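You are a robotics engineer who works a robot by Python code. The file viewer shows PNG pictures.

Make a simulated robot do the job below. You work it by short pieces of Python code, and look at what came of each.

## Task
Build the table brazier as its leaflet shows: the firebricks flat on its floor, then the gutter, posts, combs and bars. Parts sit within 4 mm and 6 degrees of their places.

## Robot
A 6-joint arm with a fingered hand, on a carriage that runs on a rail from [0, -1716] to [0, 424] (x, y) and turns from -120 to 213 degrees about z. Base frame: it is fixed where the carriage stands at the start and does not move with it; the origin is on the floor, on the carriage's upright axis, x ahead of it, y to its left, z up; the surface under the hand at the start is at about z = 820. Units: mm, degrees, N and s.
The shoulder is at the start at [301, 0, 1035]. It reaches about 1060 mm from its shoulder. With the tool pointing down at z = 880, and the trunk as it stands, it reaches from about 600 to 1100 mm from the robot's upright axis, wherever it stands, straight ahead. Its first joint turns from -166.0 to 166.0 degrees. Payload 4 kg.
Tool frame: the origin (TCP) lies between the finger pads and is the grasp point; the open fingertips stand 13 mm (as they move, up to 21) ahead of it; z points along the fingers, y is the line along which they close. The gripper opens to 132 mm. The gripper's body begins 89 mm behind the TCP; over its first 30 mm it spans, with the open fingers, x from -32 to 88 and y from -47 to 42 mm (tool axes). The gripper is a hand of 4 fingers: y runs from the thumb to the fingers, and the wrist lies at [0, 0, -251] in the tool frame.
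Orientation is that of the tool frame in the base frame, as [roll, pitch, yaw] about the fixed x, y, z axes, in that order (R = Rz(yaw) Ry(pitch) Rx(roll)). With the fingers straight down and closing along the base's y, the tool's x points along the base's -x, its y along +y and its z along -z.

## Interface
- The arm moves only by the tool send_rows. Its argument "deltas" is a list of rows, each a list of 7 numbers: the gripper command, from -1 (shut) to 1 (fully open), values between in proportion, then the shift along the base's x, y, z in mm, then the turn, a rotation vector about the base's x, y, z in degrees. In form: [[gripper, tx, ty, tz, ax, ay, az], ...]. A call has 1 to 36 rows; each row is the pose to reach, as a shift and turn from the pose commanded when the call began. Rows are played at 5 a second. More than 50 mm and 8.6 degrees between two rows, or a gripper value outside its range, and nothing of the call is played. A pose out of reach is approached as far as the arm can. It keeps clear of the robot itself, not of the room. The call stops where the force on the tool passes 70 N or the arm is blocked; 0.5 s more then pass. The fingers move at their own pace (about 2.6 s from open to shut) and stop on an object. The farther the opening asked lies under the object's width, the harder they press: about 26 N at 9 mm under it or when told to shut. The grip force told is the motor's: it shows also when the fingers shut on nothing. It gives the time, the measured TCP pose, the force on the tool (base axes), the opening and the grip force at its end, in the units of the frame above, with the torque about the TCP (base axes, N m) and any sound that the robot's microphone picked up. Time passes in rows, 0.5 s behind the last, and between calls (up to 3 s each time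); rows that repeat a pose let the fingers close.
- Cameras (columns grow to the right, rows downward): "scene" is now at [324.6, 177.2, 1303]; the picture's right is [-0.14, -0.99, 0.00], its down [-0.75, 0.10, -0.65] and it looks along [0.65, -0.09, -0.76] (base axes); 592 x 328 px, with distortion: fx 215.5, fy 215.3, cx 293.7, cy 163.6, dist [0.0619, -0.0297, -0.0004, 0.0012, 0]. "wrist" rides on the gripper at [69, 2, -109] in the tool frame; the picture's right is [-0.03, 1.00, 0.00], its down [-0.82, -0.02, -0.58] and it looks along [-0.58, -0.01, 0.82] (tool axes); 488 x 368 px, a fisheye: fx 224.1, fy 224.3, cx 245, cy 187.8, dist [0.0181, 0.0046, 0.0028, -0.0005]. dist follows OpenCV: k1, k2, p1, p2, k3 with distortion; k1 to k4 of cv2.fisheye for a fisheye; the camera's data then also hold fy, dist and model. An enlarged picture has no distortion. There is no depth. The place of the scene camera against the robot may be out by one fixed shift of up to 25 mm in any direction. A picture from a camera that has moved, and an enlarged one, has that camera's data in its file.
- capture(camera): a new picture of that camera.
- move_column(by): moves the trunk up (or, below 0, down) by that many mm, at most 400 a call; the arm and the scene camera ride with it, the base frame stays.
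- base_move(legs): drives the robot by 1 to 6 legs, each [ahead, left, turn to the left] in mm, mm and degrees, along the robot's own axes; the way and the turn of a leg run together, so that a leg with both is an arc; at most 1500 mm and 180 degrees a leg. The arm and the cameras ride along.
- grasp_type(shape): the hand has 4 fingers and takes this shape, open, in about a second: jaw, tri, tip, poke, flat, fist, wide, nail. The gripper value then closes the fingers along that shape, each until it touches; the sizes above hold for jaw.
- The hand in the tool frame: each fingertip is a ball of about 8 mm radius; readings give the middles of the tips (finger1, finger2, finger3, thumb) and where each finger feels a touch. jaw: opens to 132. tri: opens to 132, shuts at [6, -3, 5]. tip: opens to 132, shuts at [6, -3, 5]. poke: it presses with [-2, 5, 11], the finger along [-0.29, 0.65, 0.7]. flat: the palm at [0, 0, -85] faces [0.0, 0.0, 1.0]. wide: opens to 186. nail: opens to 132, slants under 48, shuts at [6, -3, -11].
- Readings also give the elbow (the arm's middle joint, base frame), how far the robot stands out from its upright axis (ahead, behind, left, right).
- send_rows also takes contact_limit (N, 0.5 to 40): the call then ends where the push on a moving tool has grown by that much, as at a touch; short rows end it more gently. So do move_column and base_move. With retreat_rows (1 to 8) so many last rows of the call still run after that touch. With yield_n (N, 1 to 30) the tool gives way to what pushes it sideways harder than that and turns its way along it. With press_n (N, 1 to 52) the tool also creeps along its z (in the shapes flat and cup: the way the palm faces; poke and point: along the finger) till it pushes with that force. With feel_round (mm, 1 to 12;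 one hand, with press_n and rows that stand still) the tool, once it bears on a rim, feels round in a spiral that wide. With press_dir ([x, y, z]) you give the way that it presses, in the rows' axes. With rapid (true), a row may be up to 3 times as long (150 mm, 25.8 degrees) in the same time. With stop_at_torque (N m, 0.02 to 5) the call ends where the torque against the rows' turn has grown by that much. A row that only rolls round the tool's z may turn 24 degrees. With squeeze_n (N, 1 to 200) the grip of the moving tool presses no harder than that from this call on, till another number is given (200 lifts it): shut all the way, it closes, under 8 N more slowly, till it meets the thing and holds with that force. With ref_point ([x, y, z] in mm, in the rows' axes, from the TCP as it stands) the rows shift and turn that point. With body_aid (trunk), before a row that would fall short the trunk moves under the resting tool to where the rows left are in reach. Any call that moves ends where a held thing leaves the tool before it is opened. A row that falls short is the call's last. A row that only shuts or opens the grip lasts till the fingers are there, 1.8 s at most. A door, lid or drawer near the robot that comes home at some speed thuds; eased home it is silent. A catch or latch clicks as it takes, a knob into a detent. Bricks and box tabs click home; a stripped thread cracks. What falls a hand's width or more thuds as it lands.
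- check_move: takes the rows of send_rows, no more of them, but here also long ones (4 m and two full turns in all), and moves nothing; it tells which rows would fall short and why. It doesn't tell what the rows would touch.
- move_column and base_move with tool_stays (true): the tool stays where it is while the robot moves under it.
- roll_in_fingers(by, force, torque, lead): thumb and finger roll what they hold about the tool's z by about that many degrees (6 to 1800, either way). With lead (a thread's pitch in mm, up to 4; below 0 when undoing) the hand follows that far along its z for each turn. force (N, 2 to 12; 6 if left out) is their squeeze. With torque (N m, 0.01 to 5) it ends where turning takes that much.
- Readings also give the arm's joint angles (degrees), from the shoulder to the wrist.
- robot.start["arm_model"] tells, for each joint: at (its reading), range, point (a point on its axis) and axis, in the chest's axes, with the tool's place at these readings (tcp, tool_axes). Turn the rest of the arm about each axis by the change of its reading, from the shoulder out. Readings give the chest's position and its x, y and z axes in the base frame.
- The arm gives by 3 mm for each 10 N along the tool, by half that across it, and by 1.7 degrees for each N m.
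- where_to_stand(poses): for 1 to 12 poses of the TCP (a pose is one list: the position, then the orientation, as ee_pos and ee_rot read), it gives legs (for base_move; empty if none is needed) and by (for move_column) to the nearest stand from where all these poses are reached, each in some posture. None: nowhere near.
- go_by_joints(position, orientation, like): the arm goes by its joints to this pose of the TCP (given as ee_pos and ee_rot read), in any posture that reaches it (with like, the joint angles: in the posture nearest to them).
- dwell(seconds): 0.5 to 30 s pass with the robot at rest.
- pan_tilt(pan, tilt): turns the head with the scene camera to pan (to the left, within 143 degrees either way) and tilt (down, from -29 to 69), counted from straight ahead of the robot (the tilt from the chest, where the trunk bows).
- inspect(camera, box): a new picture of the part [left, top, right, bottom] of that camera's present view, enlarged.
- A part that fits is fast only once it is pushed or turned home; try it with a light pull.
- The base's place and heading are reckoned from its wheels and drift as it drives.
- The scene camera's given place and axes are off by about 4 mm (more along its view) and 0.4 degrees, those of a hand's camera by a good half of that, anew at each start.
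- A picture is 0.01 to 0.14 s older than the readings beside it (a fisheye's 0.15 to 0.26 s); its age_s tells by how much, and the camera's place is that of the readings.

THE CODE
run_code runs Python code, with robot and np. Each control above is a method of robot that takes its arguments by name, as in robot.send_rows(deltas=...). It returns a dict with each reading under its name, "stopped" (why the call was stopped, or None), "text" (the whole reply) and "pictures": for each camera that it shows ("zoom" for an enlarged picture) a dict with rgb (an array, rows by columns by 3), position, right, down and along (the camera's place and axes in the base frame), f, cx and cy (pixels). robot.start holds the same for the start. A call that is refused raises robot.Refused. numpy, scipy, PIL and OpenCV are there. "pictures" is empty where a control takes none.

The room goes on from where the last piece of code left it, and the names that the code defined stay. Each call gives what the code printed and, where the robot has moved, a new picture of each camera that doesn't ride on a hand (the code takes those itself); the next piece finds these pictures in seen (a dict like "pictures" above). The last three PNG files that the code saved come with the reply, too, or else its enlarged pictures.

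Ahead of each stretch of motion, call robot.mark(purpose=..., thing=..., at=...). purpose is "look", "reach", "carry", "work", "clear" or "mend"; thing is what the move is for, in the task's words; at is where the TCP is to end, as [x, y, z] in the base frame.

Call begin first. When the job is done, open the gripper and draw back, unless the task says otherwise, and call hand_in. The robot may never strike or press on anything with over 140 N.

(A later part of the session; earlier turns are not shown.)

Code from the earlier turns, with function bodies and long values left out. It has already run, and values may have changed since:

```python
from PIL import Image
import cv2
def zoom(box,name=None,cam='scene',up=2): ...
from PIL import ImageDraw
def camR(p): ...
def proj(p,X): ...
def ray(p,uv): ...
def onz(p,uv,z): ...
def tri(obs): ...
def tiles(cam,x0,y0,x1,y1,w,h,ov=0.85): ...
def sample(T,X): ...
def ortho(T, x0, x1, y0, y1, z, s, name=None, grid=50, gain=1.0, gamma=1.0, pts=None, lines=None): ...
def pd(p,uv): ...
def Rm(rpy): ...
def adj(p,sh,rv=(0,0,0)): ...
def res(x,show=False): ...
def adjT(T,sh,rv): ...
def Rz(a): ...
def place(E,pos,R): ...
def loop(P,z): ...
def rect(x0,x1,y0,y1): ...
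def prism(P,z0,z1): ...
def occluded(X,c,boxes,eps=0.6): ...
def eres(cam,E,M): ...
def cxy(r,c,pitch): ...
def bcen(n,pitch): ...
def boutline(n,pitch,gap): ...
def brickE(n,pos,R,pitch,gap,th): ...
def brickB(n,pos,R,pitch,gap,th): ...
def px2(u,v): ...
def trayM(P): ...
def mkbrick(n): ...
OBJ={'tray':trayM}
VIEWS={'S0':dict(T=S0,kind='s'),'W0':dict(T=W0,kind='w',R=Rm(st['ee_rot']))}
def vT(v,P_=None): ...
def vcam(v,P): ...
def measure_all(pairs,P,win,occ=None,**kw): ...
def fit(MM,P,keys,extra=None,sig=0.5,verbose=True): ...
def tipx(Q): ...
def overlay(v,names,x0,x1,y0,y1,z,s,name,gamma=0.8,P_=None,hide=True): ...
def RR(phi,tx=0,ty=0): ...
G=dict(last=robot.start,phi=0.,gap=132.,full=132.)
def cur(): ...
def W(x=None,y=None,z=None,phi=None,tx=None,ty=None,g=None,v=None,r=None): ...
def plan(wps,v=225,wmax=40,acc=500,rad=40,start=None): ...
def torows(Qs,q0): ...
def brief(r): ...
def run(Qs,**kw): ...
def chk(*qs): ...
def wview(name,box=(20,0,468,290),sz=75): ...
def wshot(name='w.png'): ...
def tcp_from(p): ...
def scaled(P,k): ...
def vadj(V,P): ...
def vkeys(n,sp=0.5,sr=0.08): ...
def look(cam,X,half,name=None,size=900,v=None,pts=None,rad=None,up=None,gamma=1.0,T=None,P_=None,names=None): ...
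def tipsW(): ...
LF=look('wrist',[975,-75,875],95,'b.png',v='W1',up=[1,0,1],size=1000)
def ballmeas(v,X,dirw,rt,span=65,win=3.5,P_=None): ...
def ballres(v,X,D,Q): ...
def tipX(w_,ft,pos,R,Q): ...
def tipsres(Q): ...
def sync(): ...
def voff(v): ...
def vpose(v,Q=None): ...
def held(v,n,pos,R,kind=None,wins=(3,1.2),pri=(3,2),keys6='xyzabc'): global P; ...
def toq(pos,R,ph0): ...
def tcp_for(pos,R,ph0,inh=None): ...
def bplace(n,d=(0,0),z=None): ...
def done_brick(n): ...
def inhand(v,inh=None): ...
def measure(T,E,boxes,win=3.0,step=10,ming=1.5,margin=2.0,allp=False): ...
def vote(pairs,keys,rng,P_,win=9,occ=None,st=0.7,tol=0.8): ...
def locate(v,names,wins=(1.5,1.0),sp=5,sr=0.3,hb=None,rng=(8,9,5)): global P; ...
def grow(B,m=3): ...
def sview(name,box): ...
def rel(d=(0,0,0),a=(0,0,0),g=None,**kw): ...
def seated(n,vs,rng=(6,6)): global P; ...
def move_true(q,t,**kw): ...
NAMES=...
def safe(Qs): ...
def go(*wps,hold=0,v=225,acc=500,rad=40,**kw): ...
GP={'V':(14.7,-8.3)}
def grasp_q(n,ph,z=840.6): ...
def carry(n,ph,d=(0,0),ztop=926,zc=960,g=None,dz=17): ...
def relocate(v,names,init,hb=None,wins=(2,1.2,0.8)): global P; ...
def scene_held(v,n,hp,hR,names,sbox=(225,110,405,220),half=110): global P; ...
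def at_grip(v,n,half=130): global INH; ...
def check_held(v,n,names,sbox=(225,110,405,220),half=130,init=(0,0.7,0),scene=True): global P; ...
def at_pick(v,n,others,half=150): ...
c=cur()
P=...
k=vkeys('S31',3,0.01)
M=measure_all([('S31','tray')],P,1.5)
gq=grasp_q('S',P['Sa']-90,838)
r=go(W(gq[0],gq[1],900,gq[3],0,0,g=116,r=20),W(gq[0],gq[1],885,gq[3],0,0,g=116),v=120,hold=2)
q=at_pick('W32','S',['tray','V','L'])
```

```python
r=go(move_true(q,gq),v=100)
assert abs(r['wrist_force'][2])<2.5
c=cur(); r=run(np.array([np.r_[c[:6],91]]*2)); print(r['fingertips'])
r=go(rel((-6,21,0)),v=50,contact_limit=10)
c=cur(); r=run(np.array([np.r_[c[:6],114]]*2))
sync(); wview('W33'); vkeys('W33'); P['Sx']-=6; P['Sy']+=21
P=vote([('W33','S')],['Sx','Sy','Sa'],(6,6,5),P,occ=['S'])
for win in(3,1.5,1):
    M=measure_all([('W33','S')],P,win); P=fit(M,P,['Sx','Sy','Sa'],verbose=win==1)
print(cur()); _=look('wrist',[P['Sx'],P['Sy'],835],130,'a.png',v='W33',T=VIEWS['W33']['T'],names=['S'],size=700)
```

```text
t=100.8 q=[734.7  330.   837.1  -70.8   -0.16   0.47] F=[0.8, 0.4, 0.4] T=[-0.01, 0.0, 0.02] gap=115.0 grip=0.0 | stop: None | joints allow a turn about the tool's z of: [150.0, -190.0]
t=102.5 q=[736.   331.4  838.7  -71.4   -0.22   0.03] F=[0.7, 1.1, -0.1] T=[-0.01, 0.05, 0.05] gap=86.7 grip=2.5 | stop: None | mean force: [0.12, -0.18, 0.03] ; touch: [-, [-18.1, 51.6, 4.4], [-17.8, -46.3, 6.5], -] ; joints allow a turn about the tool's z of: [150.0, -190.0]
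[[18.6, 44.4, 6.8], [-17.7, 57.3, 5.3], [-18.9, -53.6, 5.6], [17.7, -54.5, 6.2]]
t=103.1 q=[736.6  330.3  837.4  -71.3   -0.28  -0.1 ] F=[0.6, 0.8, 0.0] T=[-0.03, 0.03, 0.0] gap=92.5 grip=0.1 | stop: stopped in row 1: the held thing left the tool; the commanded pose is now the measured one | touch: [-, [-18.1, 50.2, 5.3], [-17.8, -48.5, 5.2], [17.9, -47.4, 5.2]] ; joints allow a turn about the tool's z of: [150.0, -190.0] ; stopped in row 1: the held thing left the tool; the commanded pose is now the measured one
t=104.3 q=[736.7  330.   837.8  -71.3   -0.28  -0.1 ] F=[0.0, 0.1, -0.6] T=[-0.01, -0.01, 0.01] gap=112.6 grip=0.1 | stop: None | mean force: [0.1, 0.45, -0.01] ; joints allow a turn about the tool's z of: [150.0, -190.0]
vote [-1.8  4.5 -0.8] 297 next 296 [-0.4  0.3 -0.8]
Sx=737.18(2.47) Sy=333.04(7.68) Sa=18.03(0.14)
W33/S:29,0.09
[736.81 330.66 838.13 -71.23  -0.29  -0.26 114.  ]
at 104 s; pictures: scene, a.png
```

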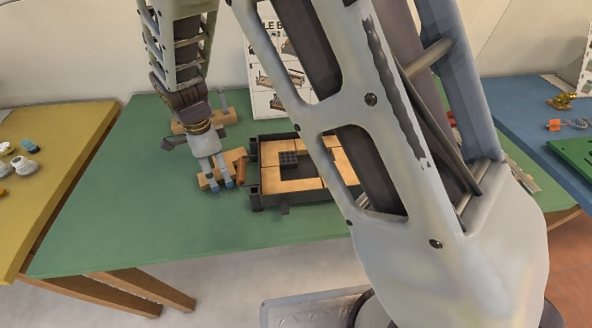

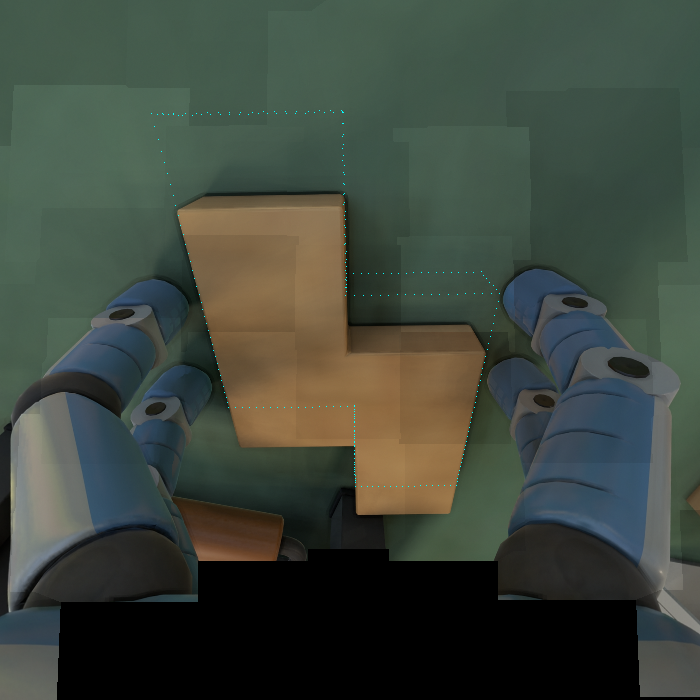

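```python
P['Sx'],P['Sy'],P['Sa']=743.4,311.7,18.3
c=cur(); r=run(np.array([np.r_[c[:6],83]]*3)); print(r['fingertips'])
assert r['grip_force']>7
c0=cur()
r=go(rel((-6,21,0.5)),v=50)
assert not r['stopped']
c=cur(); r=run(np.array([np.r_[c[:6],114]]*2))
def refind(n,v,d=(0,0)):
    global P
    sync(); wview(v); vkeys(v); P[n+'x']+=d[0]; P[n+'y']+=d[1]
    P=vote([(v,n)],[n+'x',n+'y',n+'a'],(6,6,5),P,occ=[n])
    for win in(3,1.5,1):
        M=measure_all([(v,n)],P,win,occ=[n]); P=fit(M,P,[n+'x',n+'y',n+'a'],verbose=win==1)
    print(cur()); look('wrist',[P[n+'x'],P[n+'y'],835],130,'a.png',v=v,T=VIEWS[v]['T'],names=[n],size=700)
refind('S','W34',(-6,21))
```

```text
t=105.8 q=[736.6  329.9  837.3  -71.2   -0.32  -0.  ] F=[-0.1, 0.3, -0.6] T=[0.01, 0.13, -0.05] gap=75.3 grip=7.4 | stop: None | mean force: [-0.41, -0.36, -0.12] ; touch: [-, [-17.7, 54.8, 4.9], [-18.7, -42.6, 5.2], [18.2, -42.1, 5.7]] ; joints allow a turn about the tool's z of: [150.0, -190.0]
[[18.1, 18.7, 3.1], [-18.5, 59.9, 4.8], [-18.0, -48.3, 5.6], [18.9, -47.0, 5.8]]
t=107.7 q=[730.5  350.3  838.7  -71.2   -0.28  -0.1 ] F=[-0.5, -0.8, 0.4] T=[-0.02, 0.0, 0.02] gap=89.0 grip=17.0 | stop: None | touch: [-, [-17.6, 50.9, 4.7], [-19.4, -46.2, 5.6], [17.3, -46.9, 4.4]] ; joints allow a turn about the tool's z of: [150.0, -190.0]
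t=109.8 q=[729.7  350.   839.4  -71.3   -0.28  -0.1 ] F=[-0.3, 0.8, -0.2] T=[0.02, 0.03, 0.0] gap=114.2 grip=0.0 | stop: None | mean force: [0.11, -0.04, -0.56] ; joints allow a turn about the tool's z of: [150.0, -190.0]
vote [ 3.8 -1.8 -0.8] 577 next 395 [ 5.2 -5.3 -0.8]
Sx=741.23(0.10) Sy=330.94(0.12) Sa=17.26(0.11)
W34/S:62,0.13
[731.41 349.43 839.97 -71.2   -0.32  -0.3  114.  ]
at 110 s; pictures: scene, a.png
```

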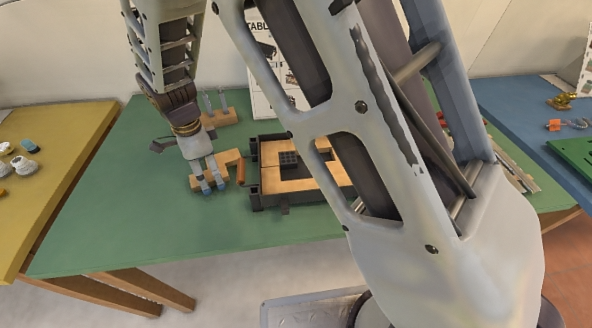

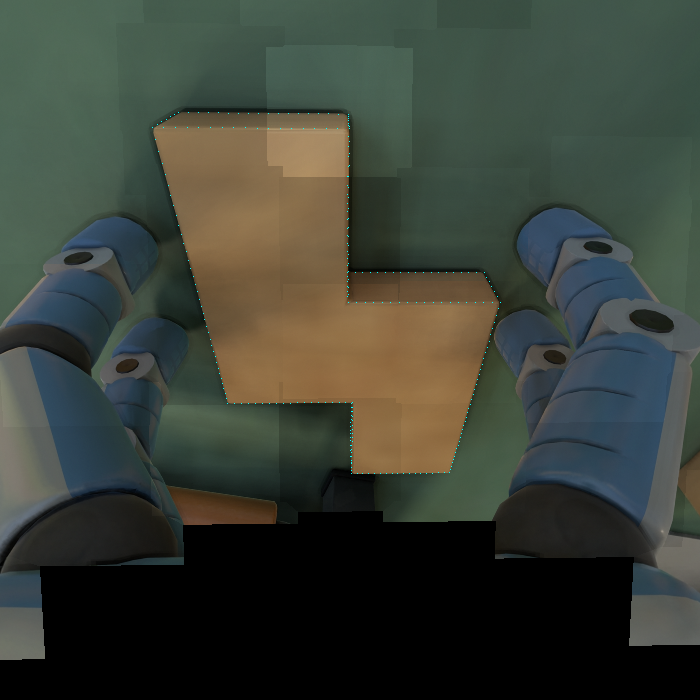

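```python
GP['S']=(0,0); gq=grasp_q('S',P['Sa']-90,837.8); print(gq)
robot.mark(purpose='mend',thing=NAMES['S'],at=[round(a) for a in gq[:3]])
r=go(W(*gq),v=60,hold=1)
sync(); wview('W35'); relocate('W35',['S'],(0,0,0),wins=(3,1.5,1)); p,R=vpose('W35'); print('brick in hand',R.T@(np.array([P['Sx'],P['Sy'],839.2])-p),toq(p,R,-72))
```

```text
[741.23 330.94 837.8  -72.74   0.     0.  ]
t=110.8 q=[740.   332.3  836.4  -72.5   -0.22   0.35] F=[-0.7, -0.1, -0.4] T=[0.0, 0.0, 0.02] gap=114.2 grip=0.1 | stop: None | joints allow a turn about the tool's z of: [150.0, -190.0]
W35_x=0.86(0.53) W35_y=0.53(0.41) W35_z=1.34(0.36) W35_a=0.12(0.20) W35_b=-0.14(0.22) W35_c=0.16(0.10)
W35/S:73,0.07
brick in hand [-1.75  0.63 -2.59] [740.09 332.41 836.61 -72.39  -0.08   0.12]
at 111 s; pictures: scene, 1546_zoom.png, 1547_zoom.png, 1548_zoom.png
```

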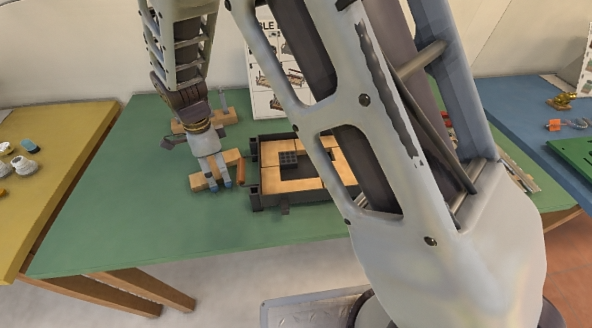

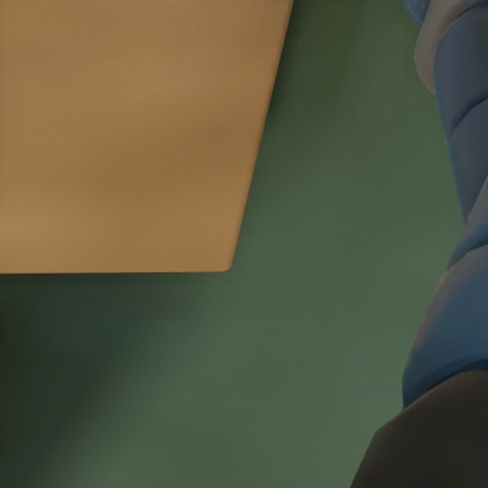

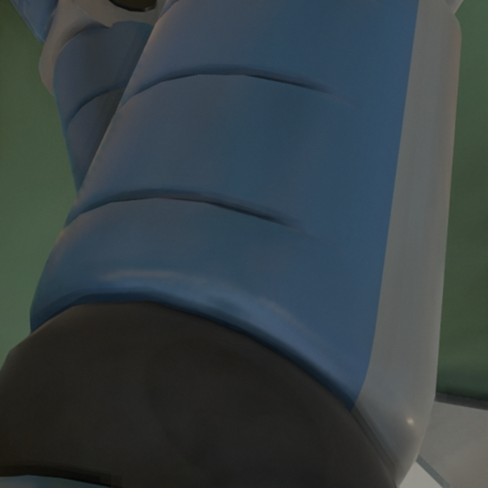

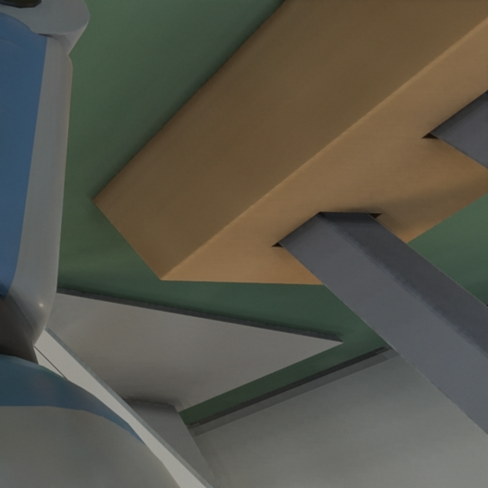

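```python
c=cur(); c[:3]+=(0.5,-1.7,0.6); r=run(np.array([np.r_[c[:6],110],np.r_[c[:6],80],np.r_[c[:6],80],np.r_[c[:6],80]])); print(r['fingertips'])
at_grip('W36','S')
assert r['grip_force']>18
robot.mark(purpose='carry',thing=NAMES['S'],at=[690,80,888])
r=go(rel((0,0,25)),v=60,hold=1); print(r['fingertips'])
sync(); wview('W37',box=(30,0,460,290)); vkeys('W37'); hp,hR=held('W37','S',*inhand('W37'),pri=(1.5,1.5)); p,R=vpose('W37'); print(R.T@(hp-p))
Image.new('RGB',(8,8)).save('b.png')
```

```text
t=112.5 q=[739.6  331.3  836.4  -72.5   -0.12   0.38] F=[1.1, 0.5, -0.1] T=[0.03, 0.02, 0.0] gap=90.2 grip=26.4 | stop: None | mean force: [1.07, 0.79, -0.06] ; touch: [[17.9, 48.9, 4.8], [-17.8, 49.7, 4.9], [-17.9, -48.8, 4.9], [19.5, -48.9, 5.2]] ; joints allow a turn about the tool's z of: [150.0, -190.0]
[[18.7, 53.1, 5.0], [-18.8, 53.1, 4.8], [-17.8, -54.3, 5.1], [18.4, -54.2, 6.3]]
hx=-2.72(0.09) hy=0.88(0.11) hz=-0.08(0.19) hc=-0.15(0.09)
W36/h:91,0.13
tcp [739.45 330.29 836.57 -72.51  -0.21   0.25] brick [738.51 331.81 839.03] in hand [ 1.73 -0.46 -2.46]
t=113.8 q=[740.8  330.7  863.8  -72.5   -0.22   0.35] F=[0.9, 0.5, -4.5] T=[0.02, -0.01, 0.03] gap=90.1 grip=26.3 | stop: None | touch: [[17.2, 49.3, 4.9], [-18.6, 49.0, 5.3], [-17.8, -48.7, 5.6], [19.1, -49.2, 5.4]] ; joints allow a turn about the tool's z of: [150.0, -190.0]
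[[18.7, 53.1, 5.0], [-18.8, 53.1, 4.8], [-17.8, -54.3, 5.1], [18.4, -54.2, 6.3]]
hx=0.17(0.12) hy=-0.00(0.12) hz=0.04(0.22) ha=-0.09(0.28) hb=0.43(0.33) hc=-0.16(0.09)
W37/h:91,0.19
[ 1.68 -0.3  -2.49]
at 114 s; pictures: scene, a.png, b.png
```

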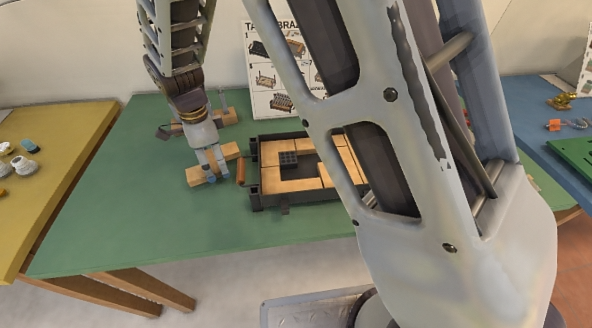

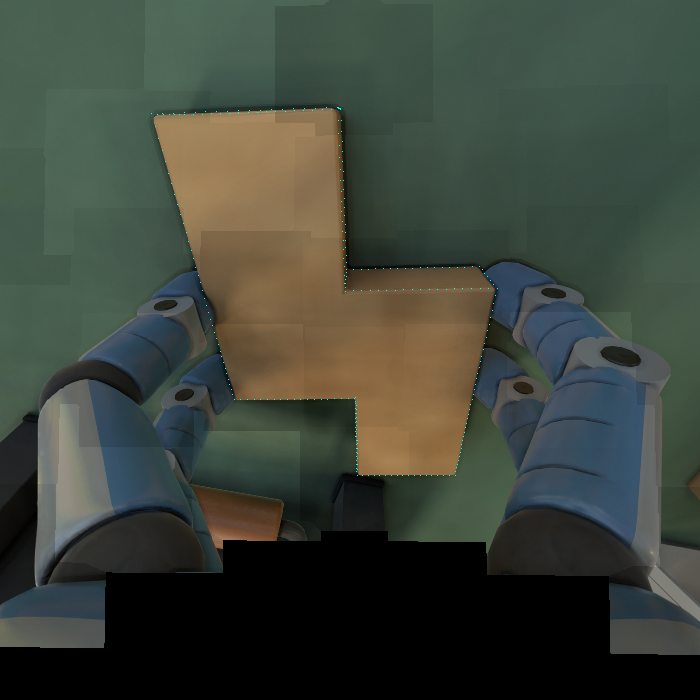

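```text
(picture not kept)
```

```python
q=tcp_for(bplace('S',(0,-0.2),903),Rz(P['ba']),-90); c=cur(); print(q); assert abs(q[3]+90)<5
r=go(W(c[0],c[1],930,r=18),W(q[0],q[1],928,*q[3:],r=18),W(*q,v=80),v=140,acc=250,hold=2)
assert not r['stopped']
OBJ.pop('S',None); OBJ.pop('h',None)
hp,hR=check_held('W38','S',['tray','I3','I4','V','L','P'])
```

```text
[690.05  77.94 900.54 -89.67  -0.13   0.3 ]
t=117.2 q=[689.   78.5 901.  -89.9   0.2   0.5] F=[-0.3, -0.3, -4.5] T=[0.0, 0.02, 0.01] gap=89.9 grip=26.3 | stop: None | mean force: [0.15, -0.03, -4.58] ; touch: [[18.1, 48.6, 4.1], [-18.0, 48.5, 5.0], [-17.9, -49.3, 4.6], [19.7, -49.0, 4.9]] ; joints allow a turn about the tool's z of: [160.0, -180.0]
W38_x=-0.03(0.32) W38_y=1.47(0.20) W38_z=-1.41(0.10) W38_a=-0.16(0.06) W38_b=0.09(0.10) W38_c=0.06(0.06)
W38/tray:109,0.11 W38/I3:7,0.46 W38/I4:13,0.19 W38/V:42,0.26 W38/L:21,0.49
hx=0.17(0.12) hy=-0.06(0.12) hz=-0.27(0.22) ha=-0.19(0.22) hb=0.56(0.35) hc=-0.07(0.09)
W38/h:92,0.11
wrist: [689.24  79.99 902.76] [-0.03  0.79 -0.34]
hx=-0.32(0.08) hy=0.07(0.07) hz=-0.38(0.11) ha=-0.06(0.14) hb=-0.78(0.18) hc=0.18(0.07)
W38/h:93,0.18 SW38/h:118,0.16
both: [688.92  80.06 902.39] [-0.09  0.02 -0.15]
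place [689.59  79.88 872.  ]
at 117 s; pictures: scene, a.png
```

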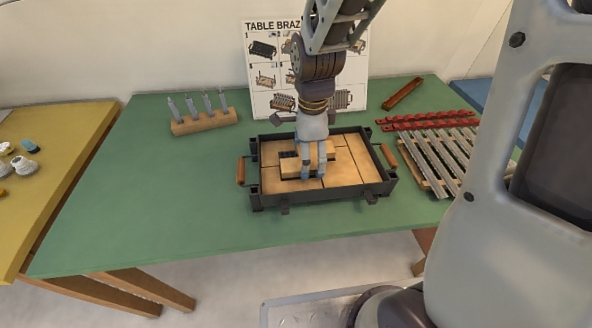

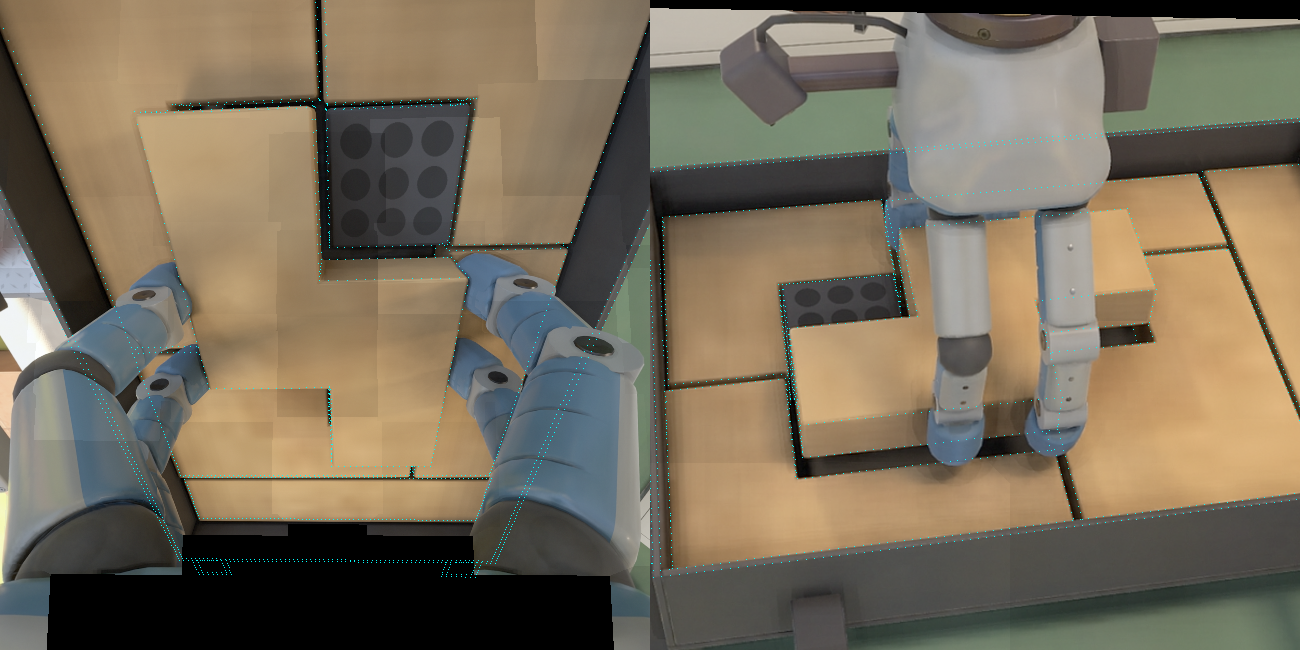

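```python
r=go(rel((0.6,-0.4,-4),r=2),rel((0.6,-0.4,-14.5)),v=40,contact_limit=3.5,hold=2)
hp,hR=check_held('W39','S',['tray','I3','I4','V','L','P'],init=(0,1.2,-1))
```

```text
t=118.5 q=[689.6  77.9 889.7 -89.8   0.2   0.4] F=[-0.2, 0.3, -2.3] T=[-0.04, -0.13, 0.02] gap=89.8 grip=26.5 | stop: stopped in row 4: the force on the tool changed by as much as was asked; the commanded pose now lies on the row's line, as far along as the tool got | touch: [[17.9, 49.1, 5.9], [-18.0, 49.2, 5.3], [-17.7, -48.7, 5.5], [19.0, -48.9, 5.2]] ; joints allow a turn about the tool's z of: [160.0, -180.0] ; stopped in row 4: the force on the tool changed by as much as was asked; the commanded pose now lies on the row's line, as far along as the tool got
W39_x=0.02(0.31) W39_y=0.56(0.21) W39_z=-1.12(0.10) W39_a=-0.07(0.06) W39_b=-0.17(0.10) W39_c=-0.18(0.07)
W39/tray:93,0.28 W39/I3:4,0.22 W39/V:39,0.19 W39/L:21,0.11 W39/P:12,0.09
hx=0.10(0.12) hy=-0.01(0.12) hz=-0.19(0.21) ha=-0.23(0.21) hb=0.60(0.35) hc=-0.10(0.09)
W39/h:92,0.11
wrist: [689.45  80.37 891.63] [-0.    0.26 -0.48]
hx=-0.11(0.08) hy=-0.01(0.07) hz=-0.02(0.12) ha=-0.09(0.14) hb=-0.66(0.19) hc=0.21(0.07)
W39/h:92,0.11 SW39/h:122,0.22
both: [689.33  80.36 891.61] [-0.09 -0.4  -0.26]
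place [689.59  79.88 872.  ]
at 119 s; pictures: scene, a.png
```

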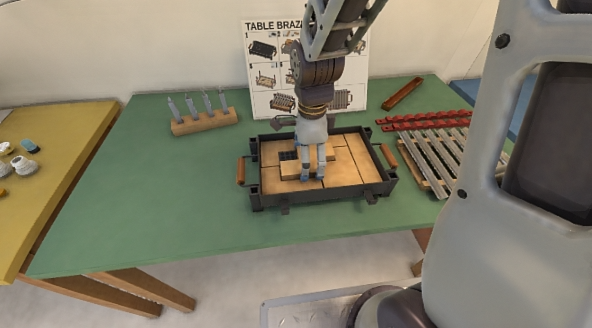

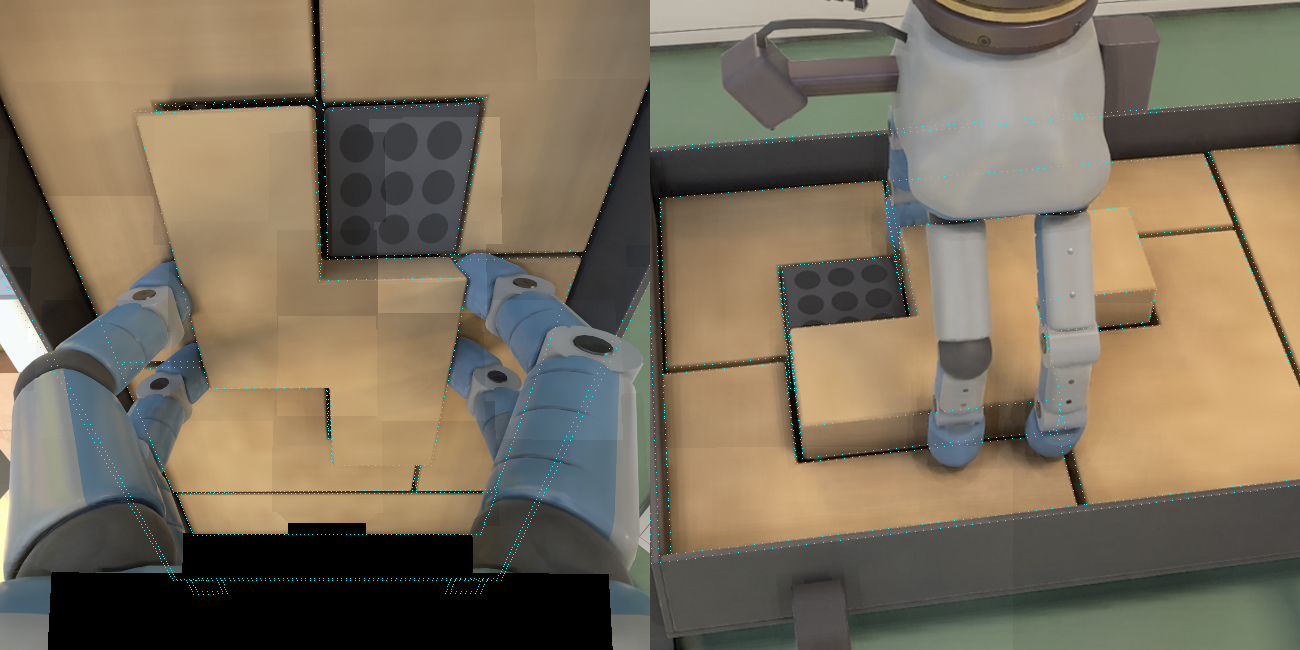

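```python
robot.mark(purpose='clear',thing=NAMES['S'],at=[720,20,1000])
c=cur(); c[2]+=0.3; r=run(np.array([np.r_[c[:6],108]]*2))
c=cur(); r=go(W(c[0],c[1],c[2]+30,v=100,r=15),W(c[0]+30,c[1]-40,1000,-85,0,0,g=90),hold=2)
done_brick('S')
sync(); wview('W40'); relocate('W40',['tray','I3','I4','V','L','P'],(0,1,-1),wins=(3,1.5,1)); T=sview('S40',(225,110,405,220))
for n in('S','P','L','V','I3','I4'): seated(n,['S40','W40'],rng=(3.5,3.5))
overlay('S40',['tray','I3','I4','V','L','P','S'],530,820,-130,240,872,2.8,'a.png',gamma=0.7)
```

```text
t=120.1 q=[690.4  78.6 891.3 -89.9   0.2   0.5] F=[0.0, -0.7, 0.1] T=[0.02, -0.01, 0.05] gap=106.6 grip=0.0 | stop: None | joints allow a turn about the tool's z of: [160.0, -180.0]
t=122.0 q=[ 721.4    36.5  1000.6   -85.1    -0.1    -0.01] F=[-0.4, -1.0, -0.1] T=[0.01, 0.0, 0.0] gap=84.3 grip=0.1 | stop: None | mean force: [0.02, -0.04, -0.05] ; joints allow a turn about the tool's z of: [170.0, -170.0]
W40_x=0.04(0.42) W40_y=0.17(0.27) W40_z=-0.22(0.12) W40_a=0.01(0.06) W40_b=0.00(0.09) W40_c=-0.07(0.02)
W40/tray:186,0.14 W40/I3:60,0.08 W40/I4:32,0.28 W40/V:40,0.50 W40/L:45,0.58 W40/P:45,0.09
vote [-1.4  0. ] 869 next 625 [2.1 0. ]
Sx=688.39(0.09) Sy=79.69(0.08) Sa=-0.22(0.10)
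S40/S:55,0.65 W40/S:62,0.19
S off its place by [-1.2  -0.19] -0.18
vote [-0.7  0. ] 590 next 512 [2.8 0. ]
Px=653.49(0.12) Py=-0.99(0.09) Pa=-0.10(0.11)
S40/P:35,0.08 W40/P:49,0.10
P off its place by [-1.04 -0.9 ] -0.06
vote [-0.7  0. ] 530 next 463 [-0.7 -3.5]
Lx=627.16(0.15) Ly=143.17(0.11) La=0.15(0.15)
S40/L:33,0.14 W40/L:49,0.67
L off its place by [0.01 0.74] 0.2
vote [-0.7  0. ] 642 next 460 [2.8 0. ]
Vx=748.02(0.14) Vy=162.03(0.09) Va=-0.39(0.15)
S40/V:41,0.19 W40/V:40,0.38
V off its place by [ 0.02 -1.13] -0.34
vote [0. 0.] 758 next 611 [ 0.  -3.5]
I3x=764.35(0.08) I3y=28.46(0.11) I3a=0.06(0.11)
S40/I3:39,0.42 W40/I3:60,0.21
I3 off its place by [-0.2  -1.35] 0.11
vote [ 0.7 -0.7] 499 next 447 [-2.8 -0.7]
I4x=690.60(0.25) I4y=-71.50(0.08) I4a=-0.54(0.10)
S40/I4:38,0.10 W40/I4:32,0.11
I4 off its place by [ 1.14 -1.38] -0.49
at 122 s; pictures: scene, a.png
```

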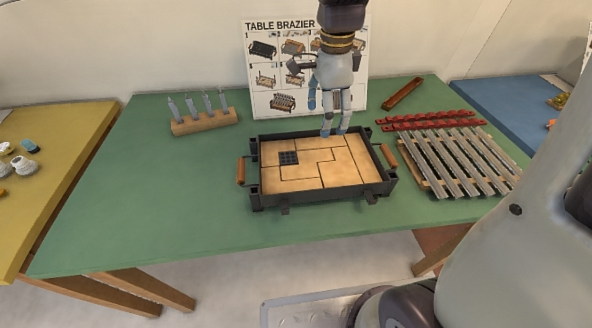

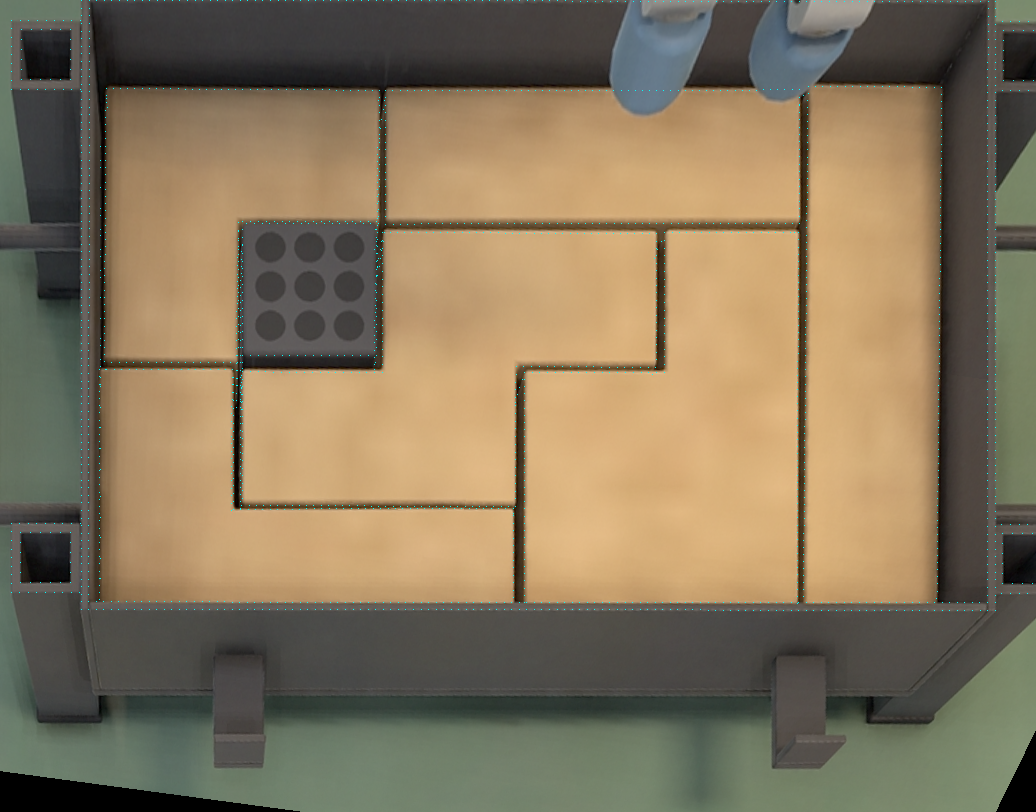

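```python
for v in('W0','W1','W2'): P[v+'_x']+=1.7
def o2(v,x0,x1,y0,y1,z,s,gamma=0.75,grid=20):
    ortho(vT(v),x0,x1,y0,y1,z,s,'t.png',grid=grid,gamma=gamma); return np.array(Image.open('t.png'))
a=o2('S0',920,1170,-520,-220,840,2.4,grid=50); b=o2('W0',920,1170,-520,-220,840,2.4,grid=50)
Image.fromarray(np.hstack([a,b])).save('a.png')
a=o2('S0',530,620,-100,210,860,4); b=o2('W0',530,620,-100,210,860,4); c_=o2('W1',530,620,-100,210,860,4)
Image.fromarray(np.vstack([a,b,c_])).save('b.png')
```

```text
at 122 s; pictures: a.png, t.png, b.png
```

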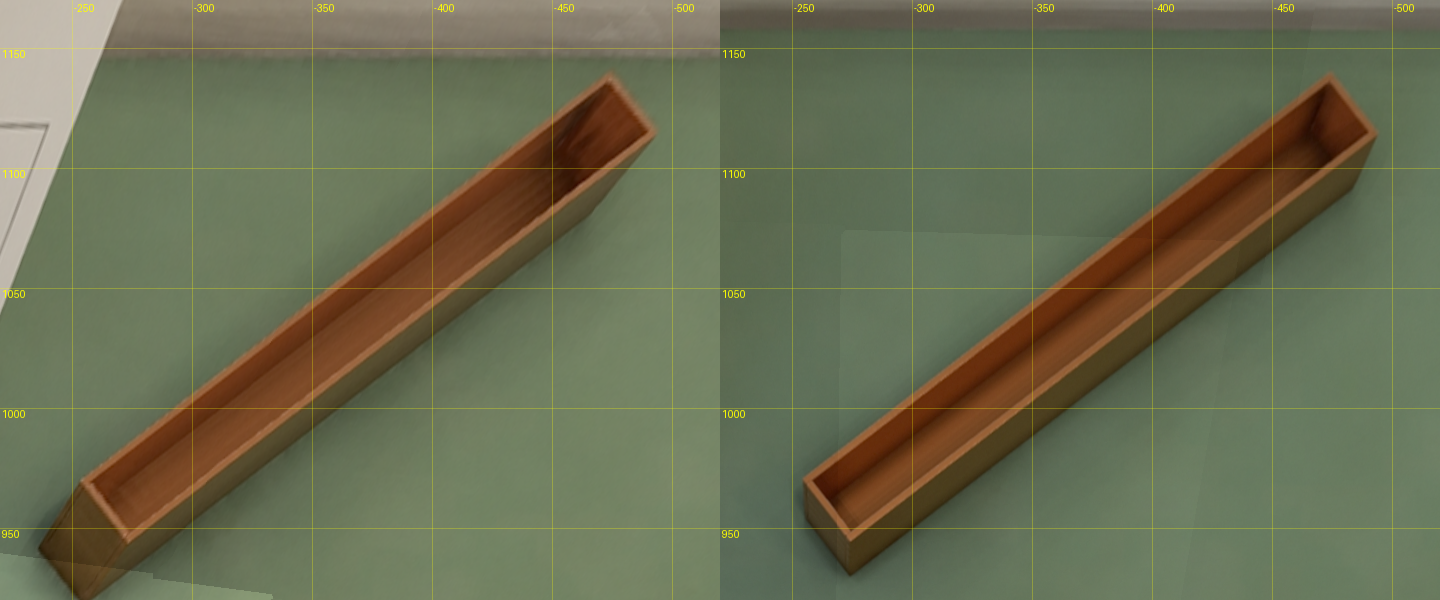

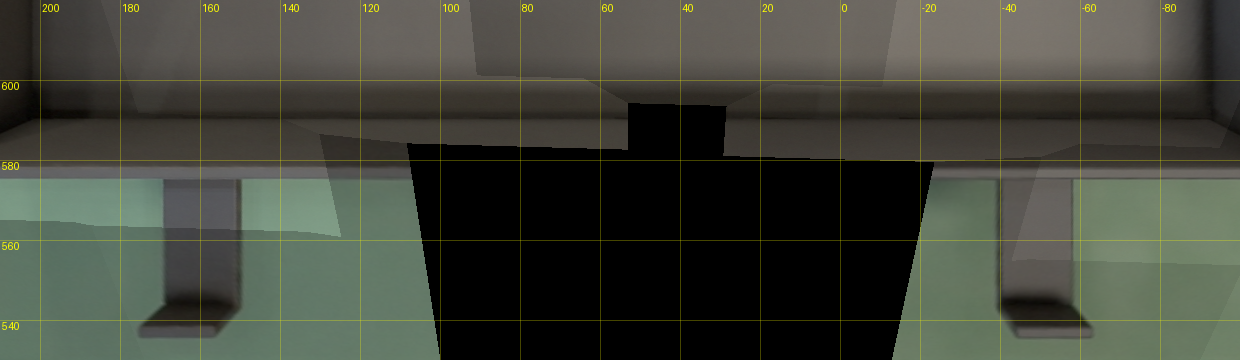

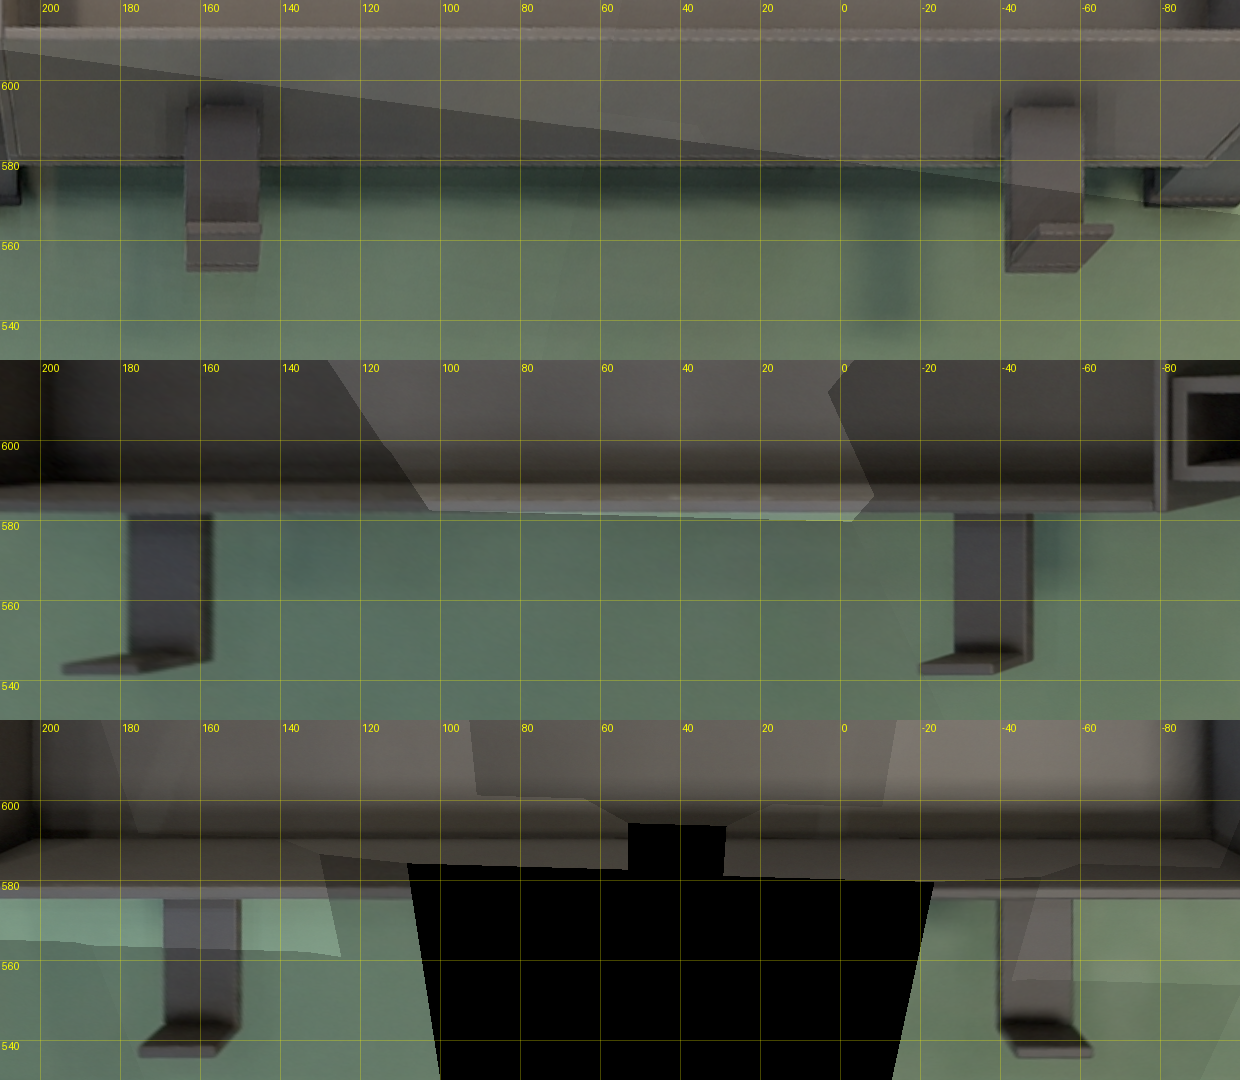

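```python
def o2(v,x0,x1,y0,y1,z,s,gamma=0.75,grid=20):
    im=ortho(vT(v),x0,x1,y0,y1,z,s,gamma=gamma); I=Image.fromarray(im); d=ImageDraw.Draw(I,'RGBA')
    if grid:
        for x in np.arange(np.ceil(x0/grid)*grid,x1,grid): d.line([0,(x1-x)*s,I.width,(x1-x)*s],fill=(255,255,0,70)); d.text((2,(x1-x)*s),str(int(x)),fill=(255,255,0))
        for y in np.arange(np.ceil(y0/grid)*grid,y1,grid): d.line([(y1-y)*s,0,(y1-y)*s,I.height],fill=(255,255,0,70)); d.text(((y1-y)*s+2,2),str(int(y)),fill=(255,255,0))
    return np.array(I)
P.update(gx=1042.,gy=-374.,ga=-52.3,gl=138.,gw=15.5,gh=21.,gt=2.,hy_=100.,hw_=9.,hl_=139.5,hz_=872.,hz2=886.,ht=2.5)
def gutK(p,R,Q):
    l,w_,t=Q['gl'],Q['gw'],Q['gt']
    E=prism(rect(-l,l,-w_,w_),-Q['gh'],0)+loop(rect(-l+t,l-t,-w_+t,w_-t),0)
    return place(E,p,R),[(np.array(p),R,[-l,-w_,-Q['gh']],[l,w_,0])]
OBJ['gut']=lambda Q: gutK([Q['gx'],Q['gy'],Q['zt']+Q['gh']],Rz(Q['ga']),Q)
def hookM(Q):
    E=[];Bx=[];pos=np.array([Q['bx'],Q['by'],0]);R=Rz(Q['ba']); x0=-Q['ix']-Q['wt']; x1=-Q['hl_']; t=Q['ht']
    for s in(1,-1):
        y0,y1=s*Q['hy_']-Q['hw_'],s*Q['hy_']+Q['hw_']
        E+=prism(rect(x1-t,x1,y0,y1),Q['hz_']-t,Q['hz2'])[:4]+[[(x1-t,y0,Q['hz_']-t),(x1-t,y1,Q['hz_']-t)],[(x0,y0,Q['hz_']),(x0,y1,Q['hz_'])]]
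        for y in(y0,y1): E+=[[(x0,y,Q['hz_']),(x1,y,Q['hz_'])],[(x1-t,y,Q['hz_']-t),(x1-t,y,Q['hz2'])]]
        Bx+=[(pos,R,[x1-t,y0,Q['hz_']-t],[x0,y1,Q['hz_']]),(pos,R,[x1-t,y0,Q['hz_']-t],[x1,y1,Q['hz2']])]
    return place(E,pos,R),Bx
OBJ['hook']=hookM
for win in(3,1.5,1):
    M=measure_all([('S0','gut'),('W0','gut')],P,win,occ=['gut']); P=fit(M,P,['gx','gy','ga','gl','gw','gh','gt'],verbose=win==1)
    M=measure_all([(v,'hook') for v in('S0','W0','W1')],P,win,occ=['hook','tray'],margin=1,step=6); P=fit(M,P,['hy_','hw_','hl_','hz_','hz2','ht'],verbose=win==1)
overlay('S0',['hook','tray'],530,620,-100,210,860,4,'a.png')
# leaflet plan view, rectified by the four pins
pins=np.float32([(320.5,387),(736,395.5),(717,604.5),(309,606.5)]); s=3
dst=np.float32([(600-166*s,500-85*s),(600+166*s,500-85*s),(600+166*s,500+85*s),(600-166*s,500+85*s)])
Hm=cv2.getPerspectiveTransform(pins,dst); im=cv2.warpPerspective(LF['rgb'],Hm,(1200,1000),flags=cv2.INTER_CUBIC)
I=Image.fromarray((255*(im/255)**0.7).astype(np.uint8)); d=ImageDraw.Draw(I,'RGBA')
for a in range(-160,161,20):
    d.line([600+a*s,0,600+a*s,1000],fill=(0,0,255,60)); d.text((602+a*s,2),str(-a),fill=(0,0,255)); d.line([0,500+a*s,1200,500+a*s],fill=(0,0,255,60)); d.text((2,500+a*s),str(-a),fill=(0,0,255))
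I.save('b.png')
```

```text
gx=1041.79(0.20) gy=-372.85(0.17) ga=-52.34(0.03) gl=137.80(0.21) gw=16.46(0.06) gh=20.64(0.17) gt=3.03(0.08)
S0/gut:152,0.24 W0/gut:151,0.16
hy_=100.00(0.09) hw_=9.32(0.09) hl_=140.18(0.13) hz_=872.25(0.21) hz2=887.61(0.23) ht=2.44(0.15)
S0/hook:53,0.17 W0/hook:33,0.16 W1/hook:34,0.11
at 122 s; pictures: a.png, b.png
```

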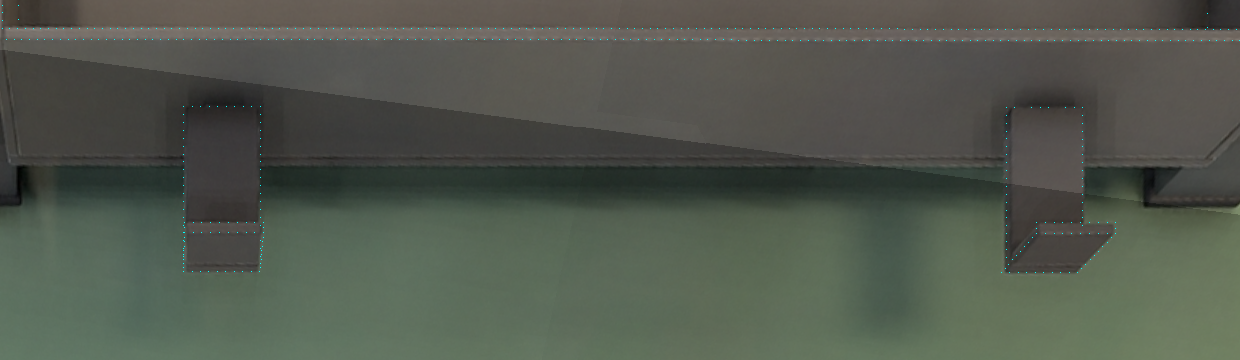

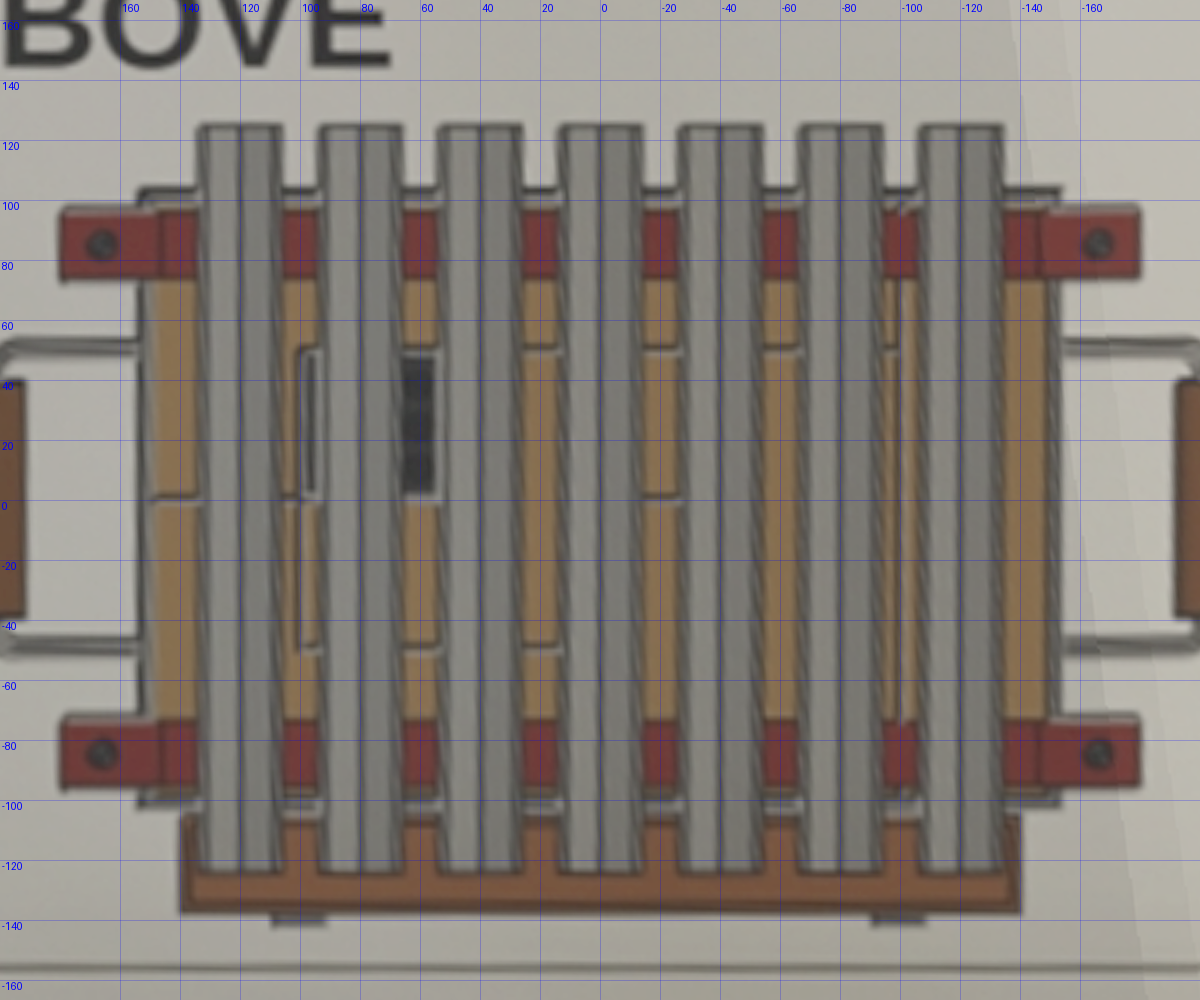

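```python
robot.mark(purpose='reach',thing='gutter',at=[1042,-373,842])
r=robot.base_move(legs=[[0,-200,0]]); G['last']=r; brief(r); print(r['robot x, y, heading'],r['chest position'])
sync(); print(cur())
chk((900,-280,960,-60),(1042,-373,880,-52),(1042,-373,840,-52),(1030,-365,920,-52),(800,-200,950,-70),(567,55,940,-90),(567,55,910,-90))
```

```text
t=123.7 q=[ 721.5  -160.4  1001.    -84.9     0.02   -0.2 ] F=[-0.5, 0.2, -0.4] T=[-0.05, 0.01, 0.01] gap=88.2 grip=0.1 | stop: None | 
[0.2, -200.7, 0.5] [301.3, -198.2, 1034.7]
[ 721.21 -159.73 1000.94  -84.81   -0.01   -0.15   90.  ]
every row is in reach
fingertips at the last pose, as now bent (base frame): [[620.0, 73.0, 904.0], [620.0, 37.0, 904.0], [514.0, 37.0, 904.0], [514.0, 74.0, 904.0]]
at 124 s; pictures: scene
```

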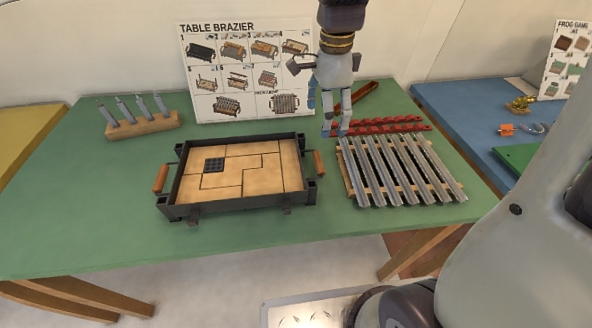

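```python
LAID=['tray','hook','I3','I4','V','L','P','S']
def register(v,names,sp=5,sr=0.6,init=(0,0,0,0,0,0),dovote=True):
    global P
    k=vkeys(v,sp,sr); occ=[n for n in OBJ if n!='h']
    for a,b in zip(k,init): P[a]=float(b)
    if dovote: P=vote([(v,n) for n in names],k[:3],(7,7,3),P,occ=occ)
    for win in(2,1.2,0.8):
        M=measure_all([(v,n) for n in names],P,win,occ=occ); P=fit(M,P,k,verbose=win==0.8)
T=sview('S41',(85,70,490,230)); register('S41',['tray','hook','L','P','I4'])
overlay('S41',LAID,530,820,-130,240,885,2.5,'a.png')
wview('W41',box=(20,0,468,300)); register('W41',['tray','hook','P','I4'])
_=look('wrist',[700,-200,850],260,'b.png',v='W41',T=VIEWS['W41']['T'],names=LAID,size=900)
```

```text
vote [ 0.   0.  -0.2] 2419 next 2164 [-2.1 -0.7  1.9]
S41_x=0.02(0.26) S41_y=-0.53(0.58) S41_z=-0.23(0.38) S41_a=0.02(0.05) S41_b=-0.01(0.04) S41_c=0.05(0.04)
S41/tray:257,0.10 S41/hook:20,0.20 S41/L:31,0.19 S41/P:46,0.26 S41/I4:53,0.42
vote [ 0.  -1.4 -1.6] 1361 next 1213 [ 1.4 -2.1  1.2]
W41_x=-0.52(1.12) W41_y=0.27(0.63) W41_z=-0.81(0.31) W41_a=-0.45(0.16) W41_b=-0.14(0.25) W41_c=-0.08(0.05)
W41/tray:102,0.13 W41/hook:5,0.32 W41/P:31,0.12 W41/I4:50,0.25
at 124 s; pictures: a.png, b.png
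```

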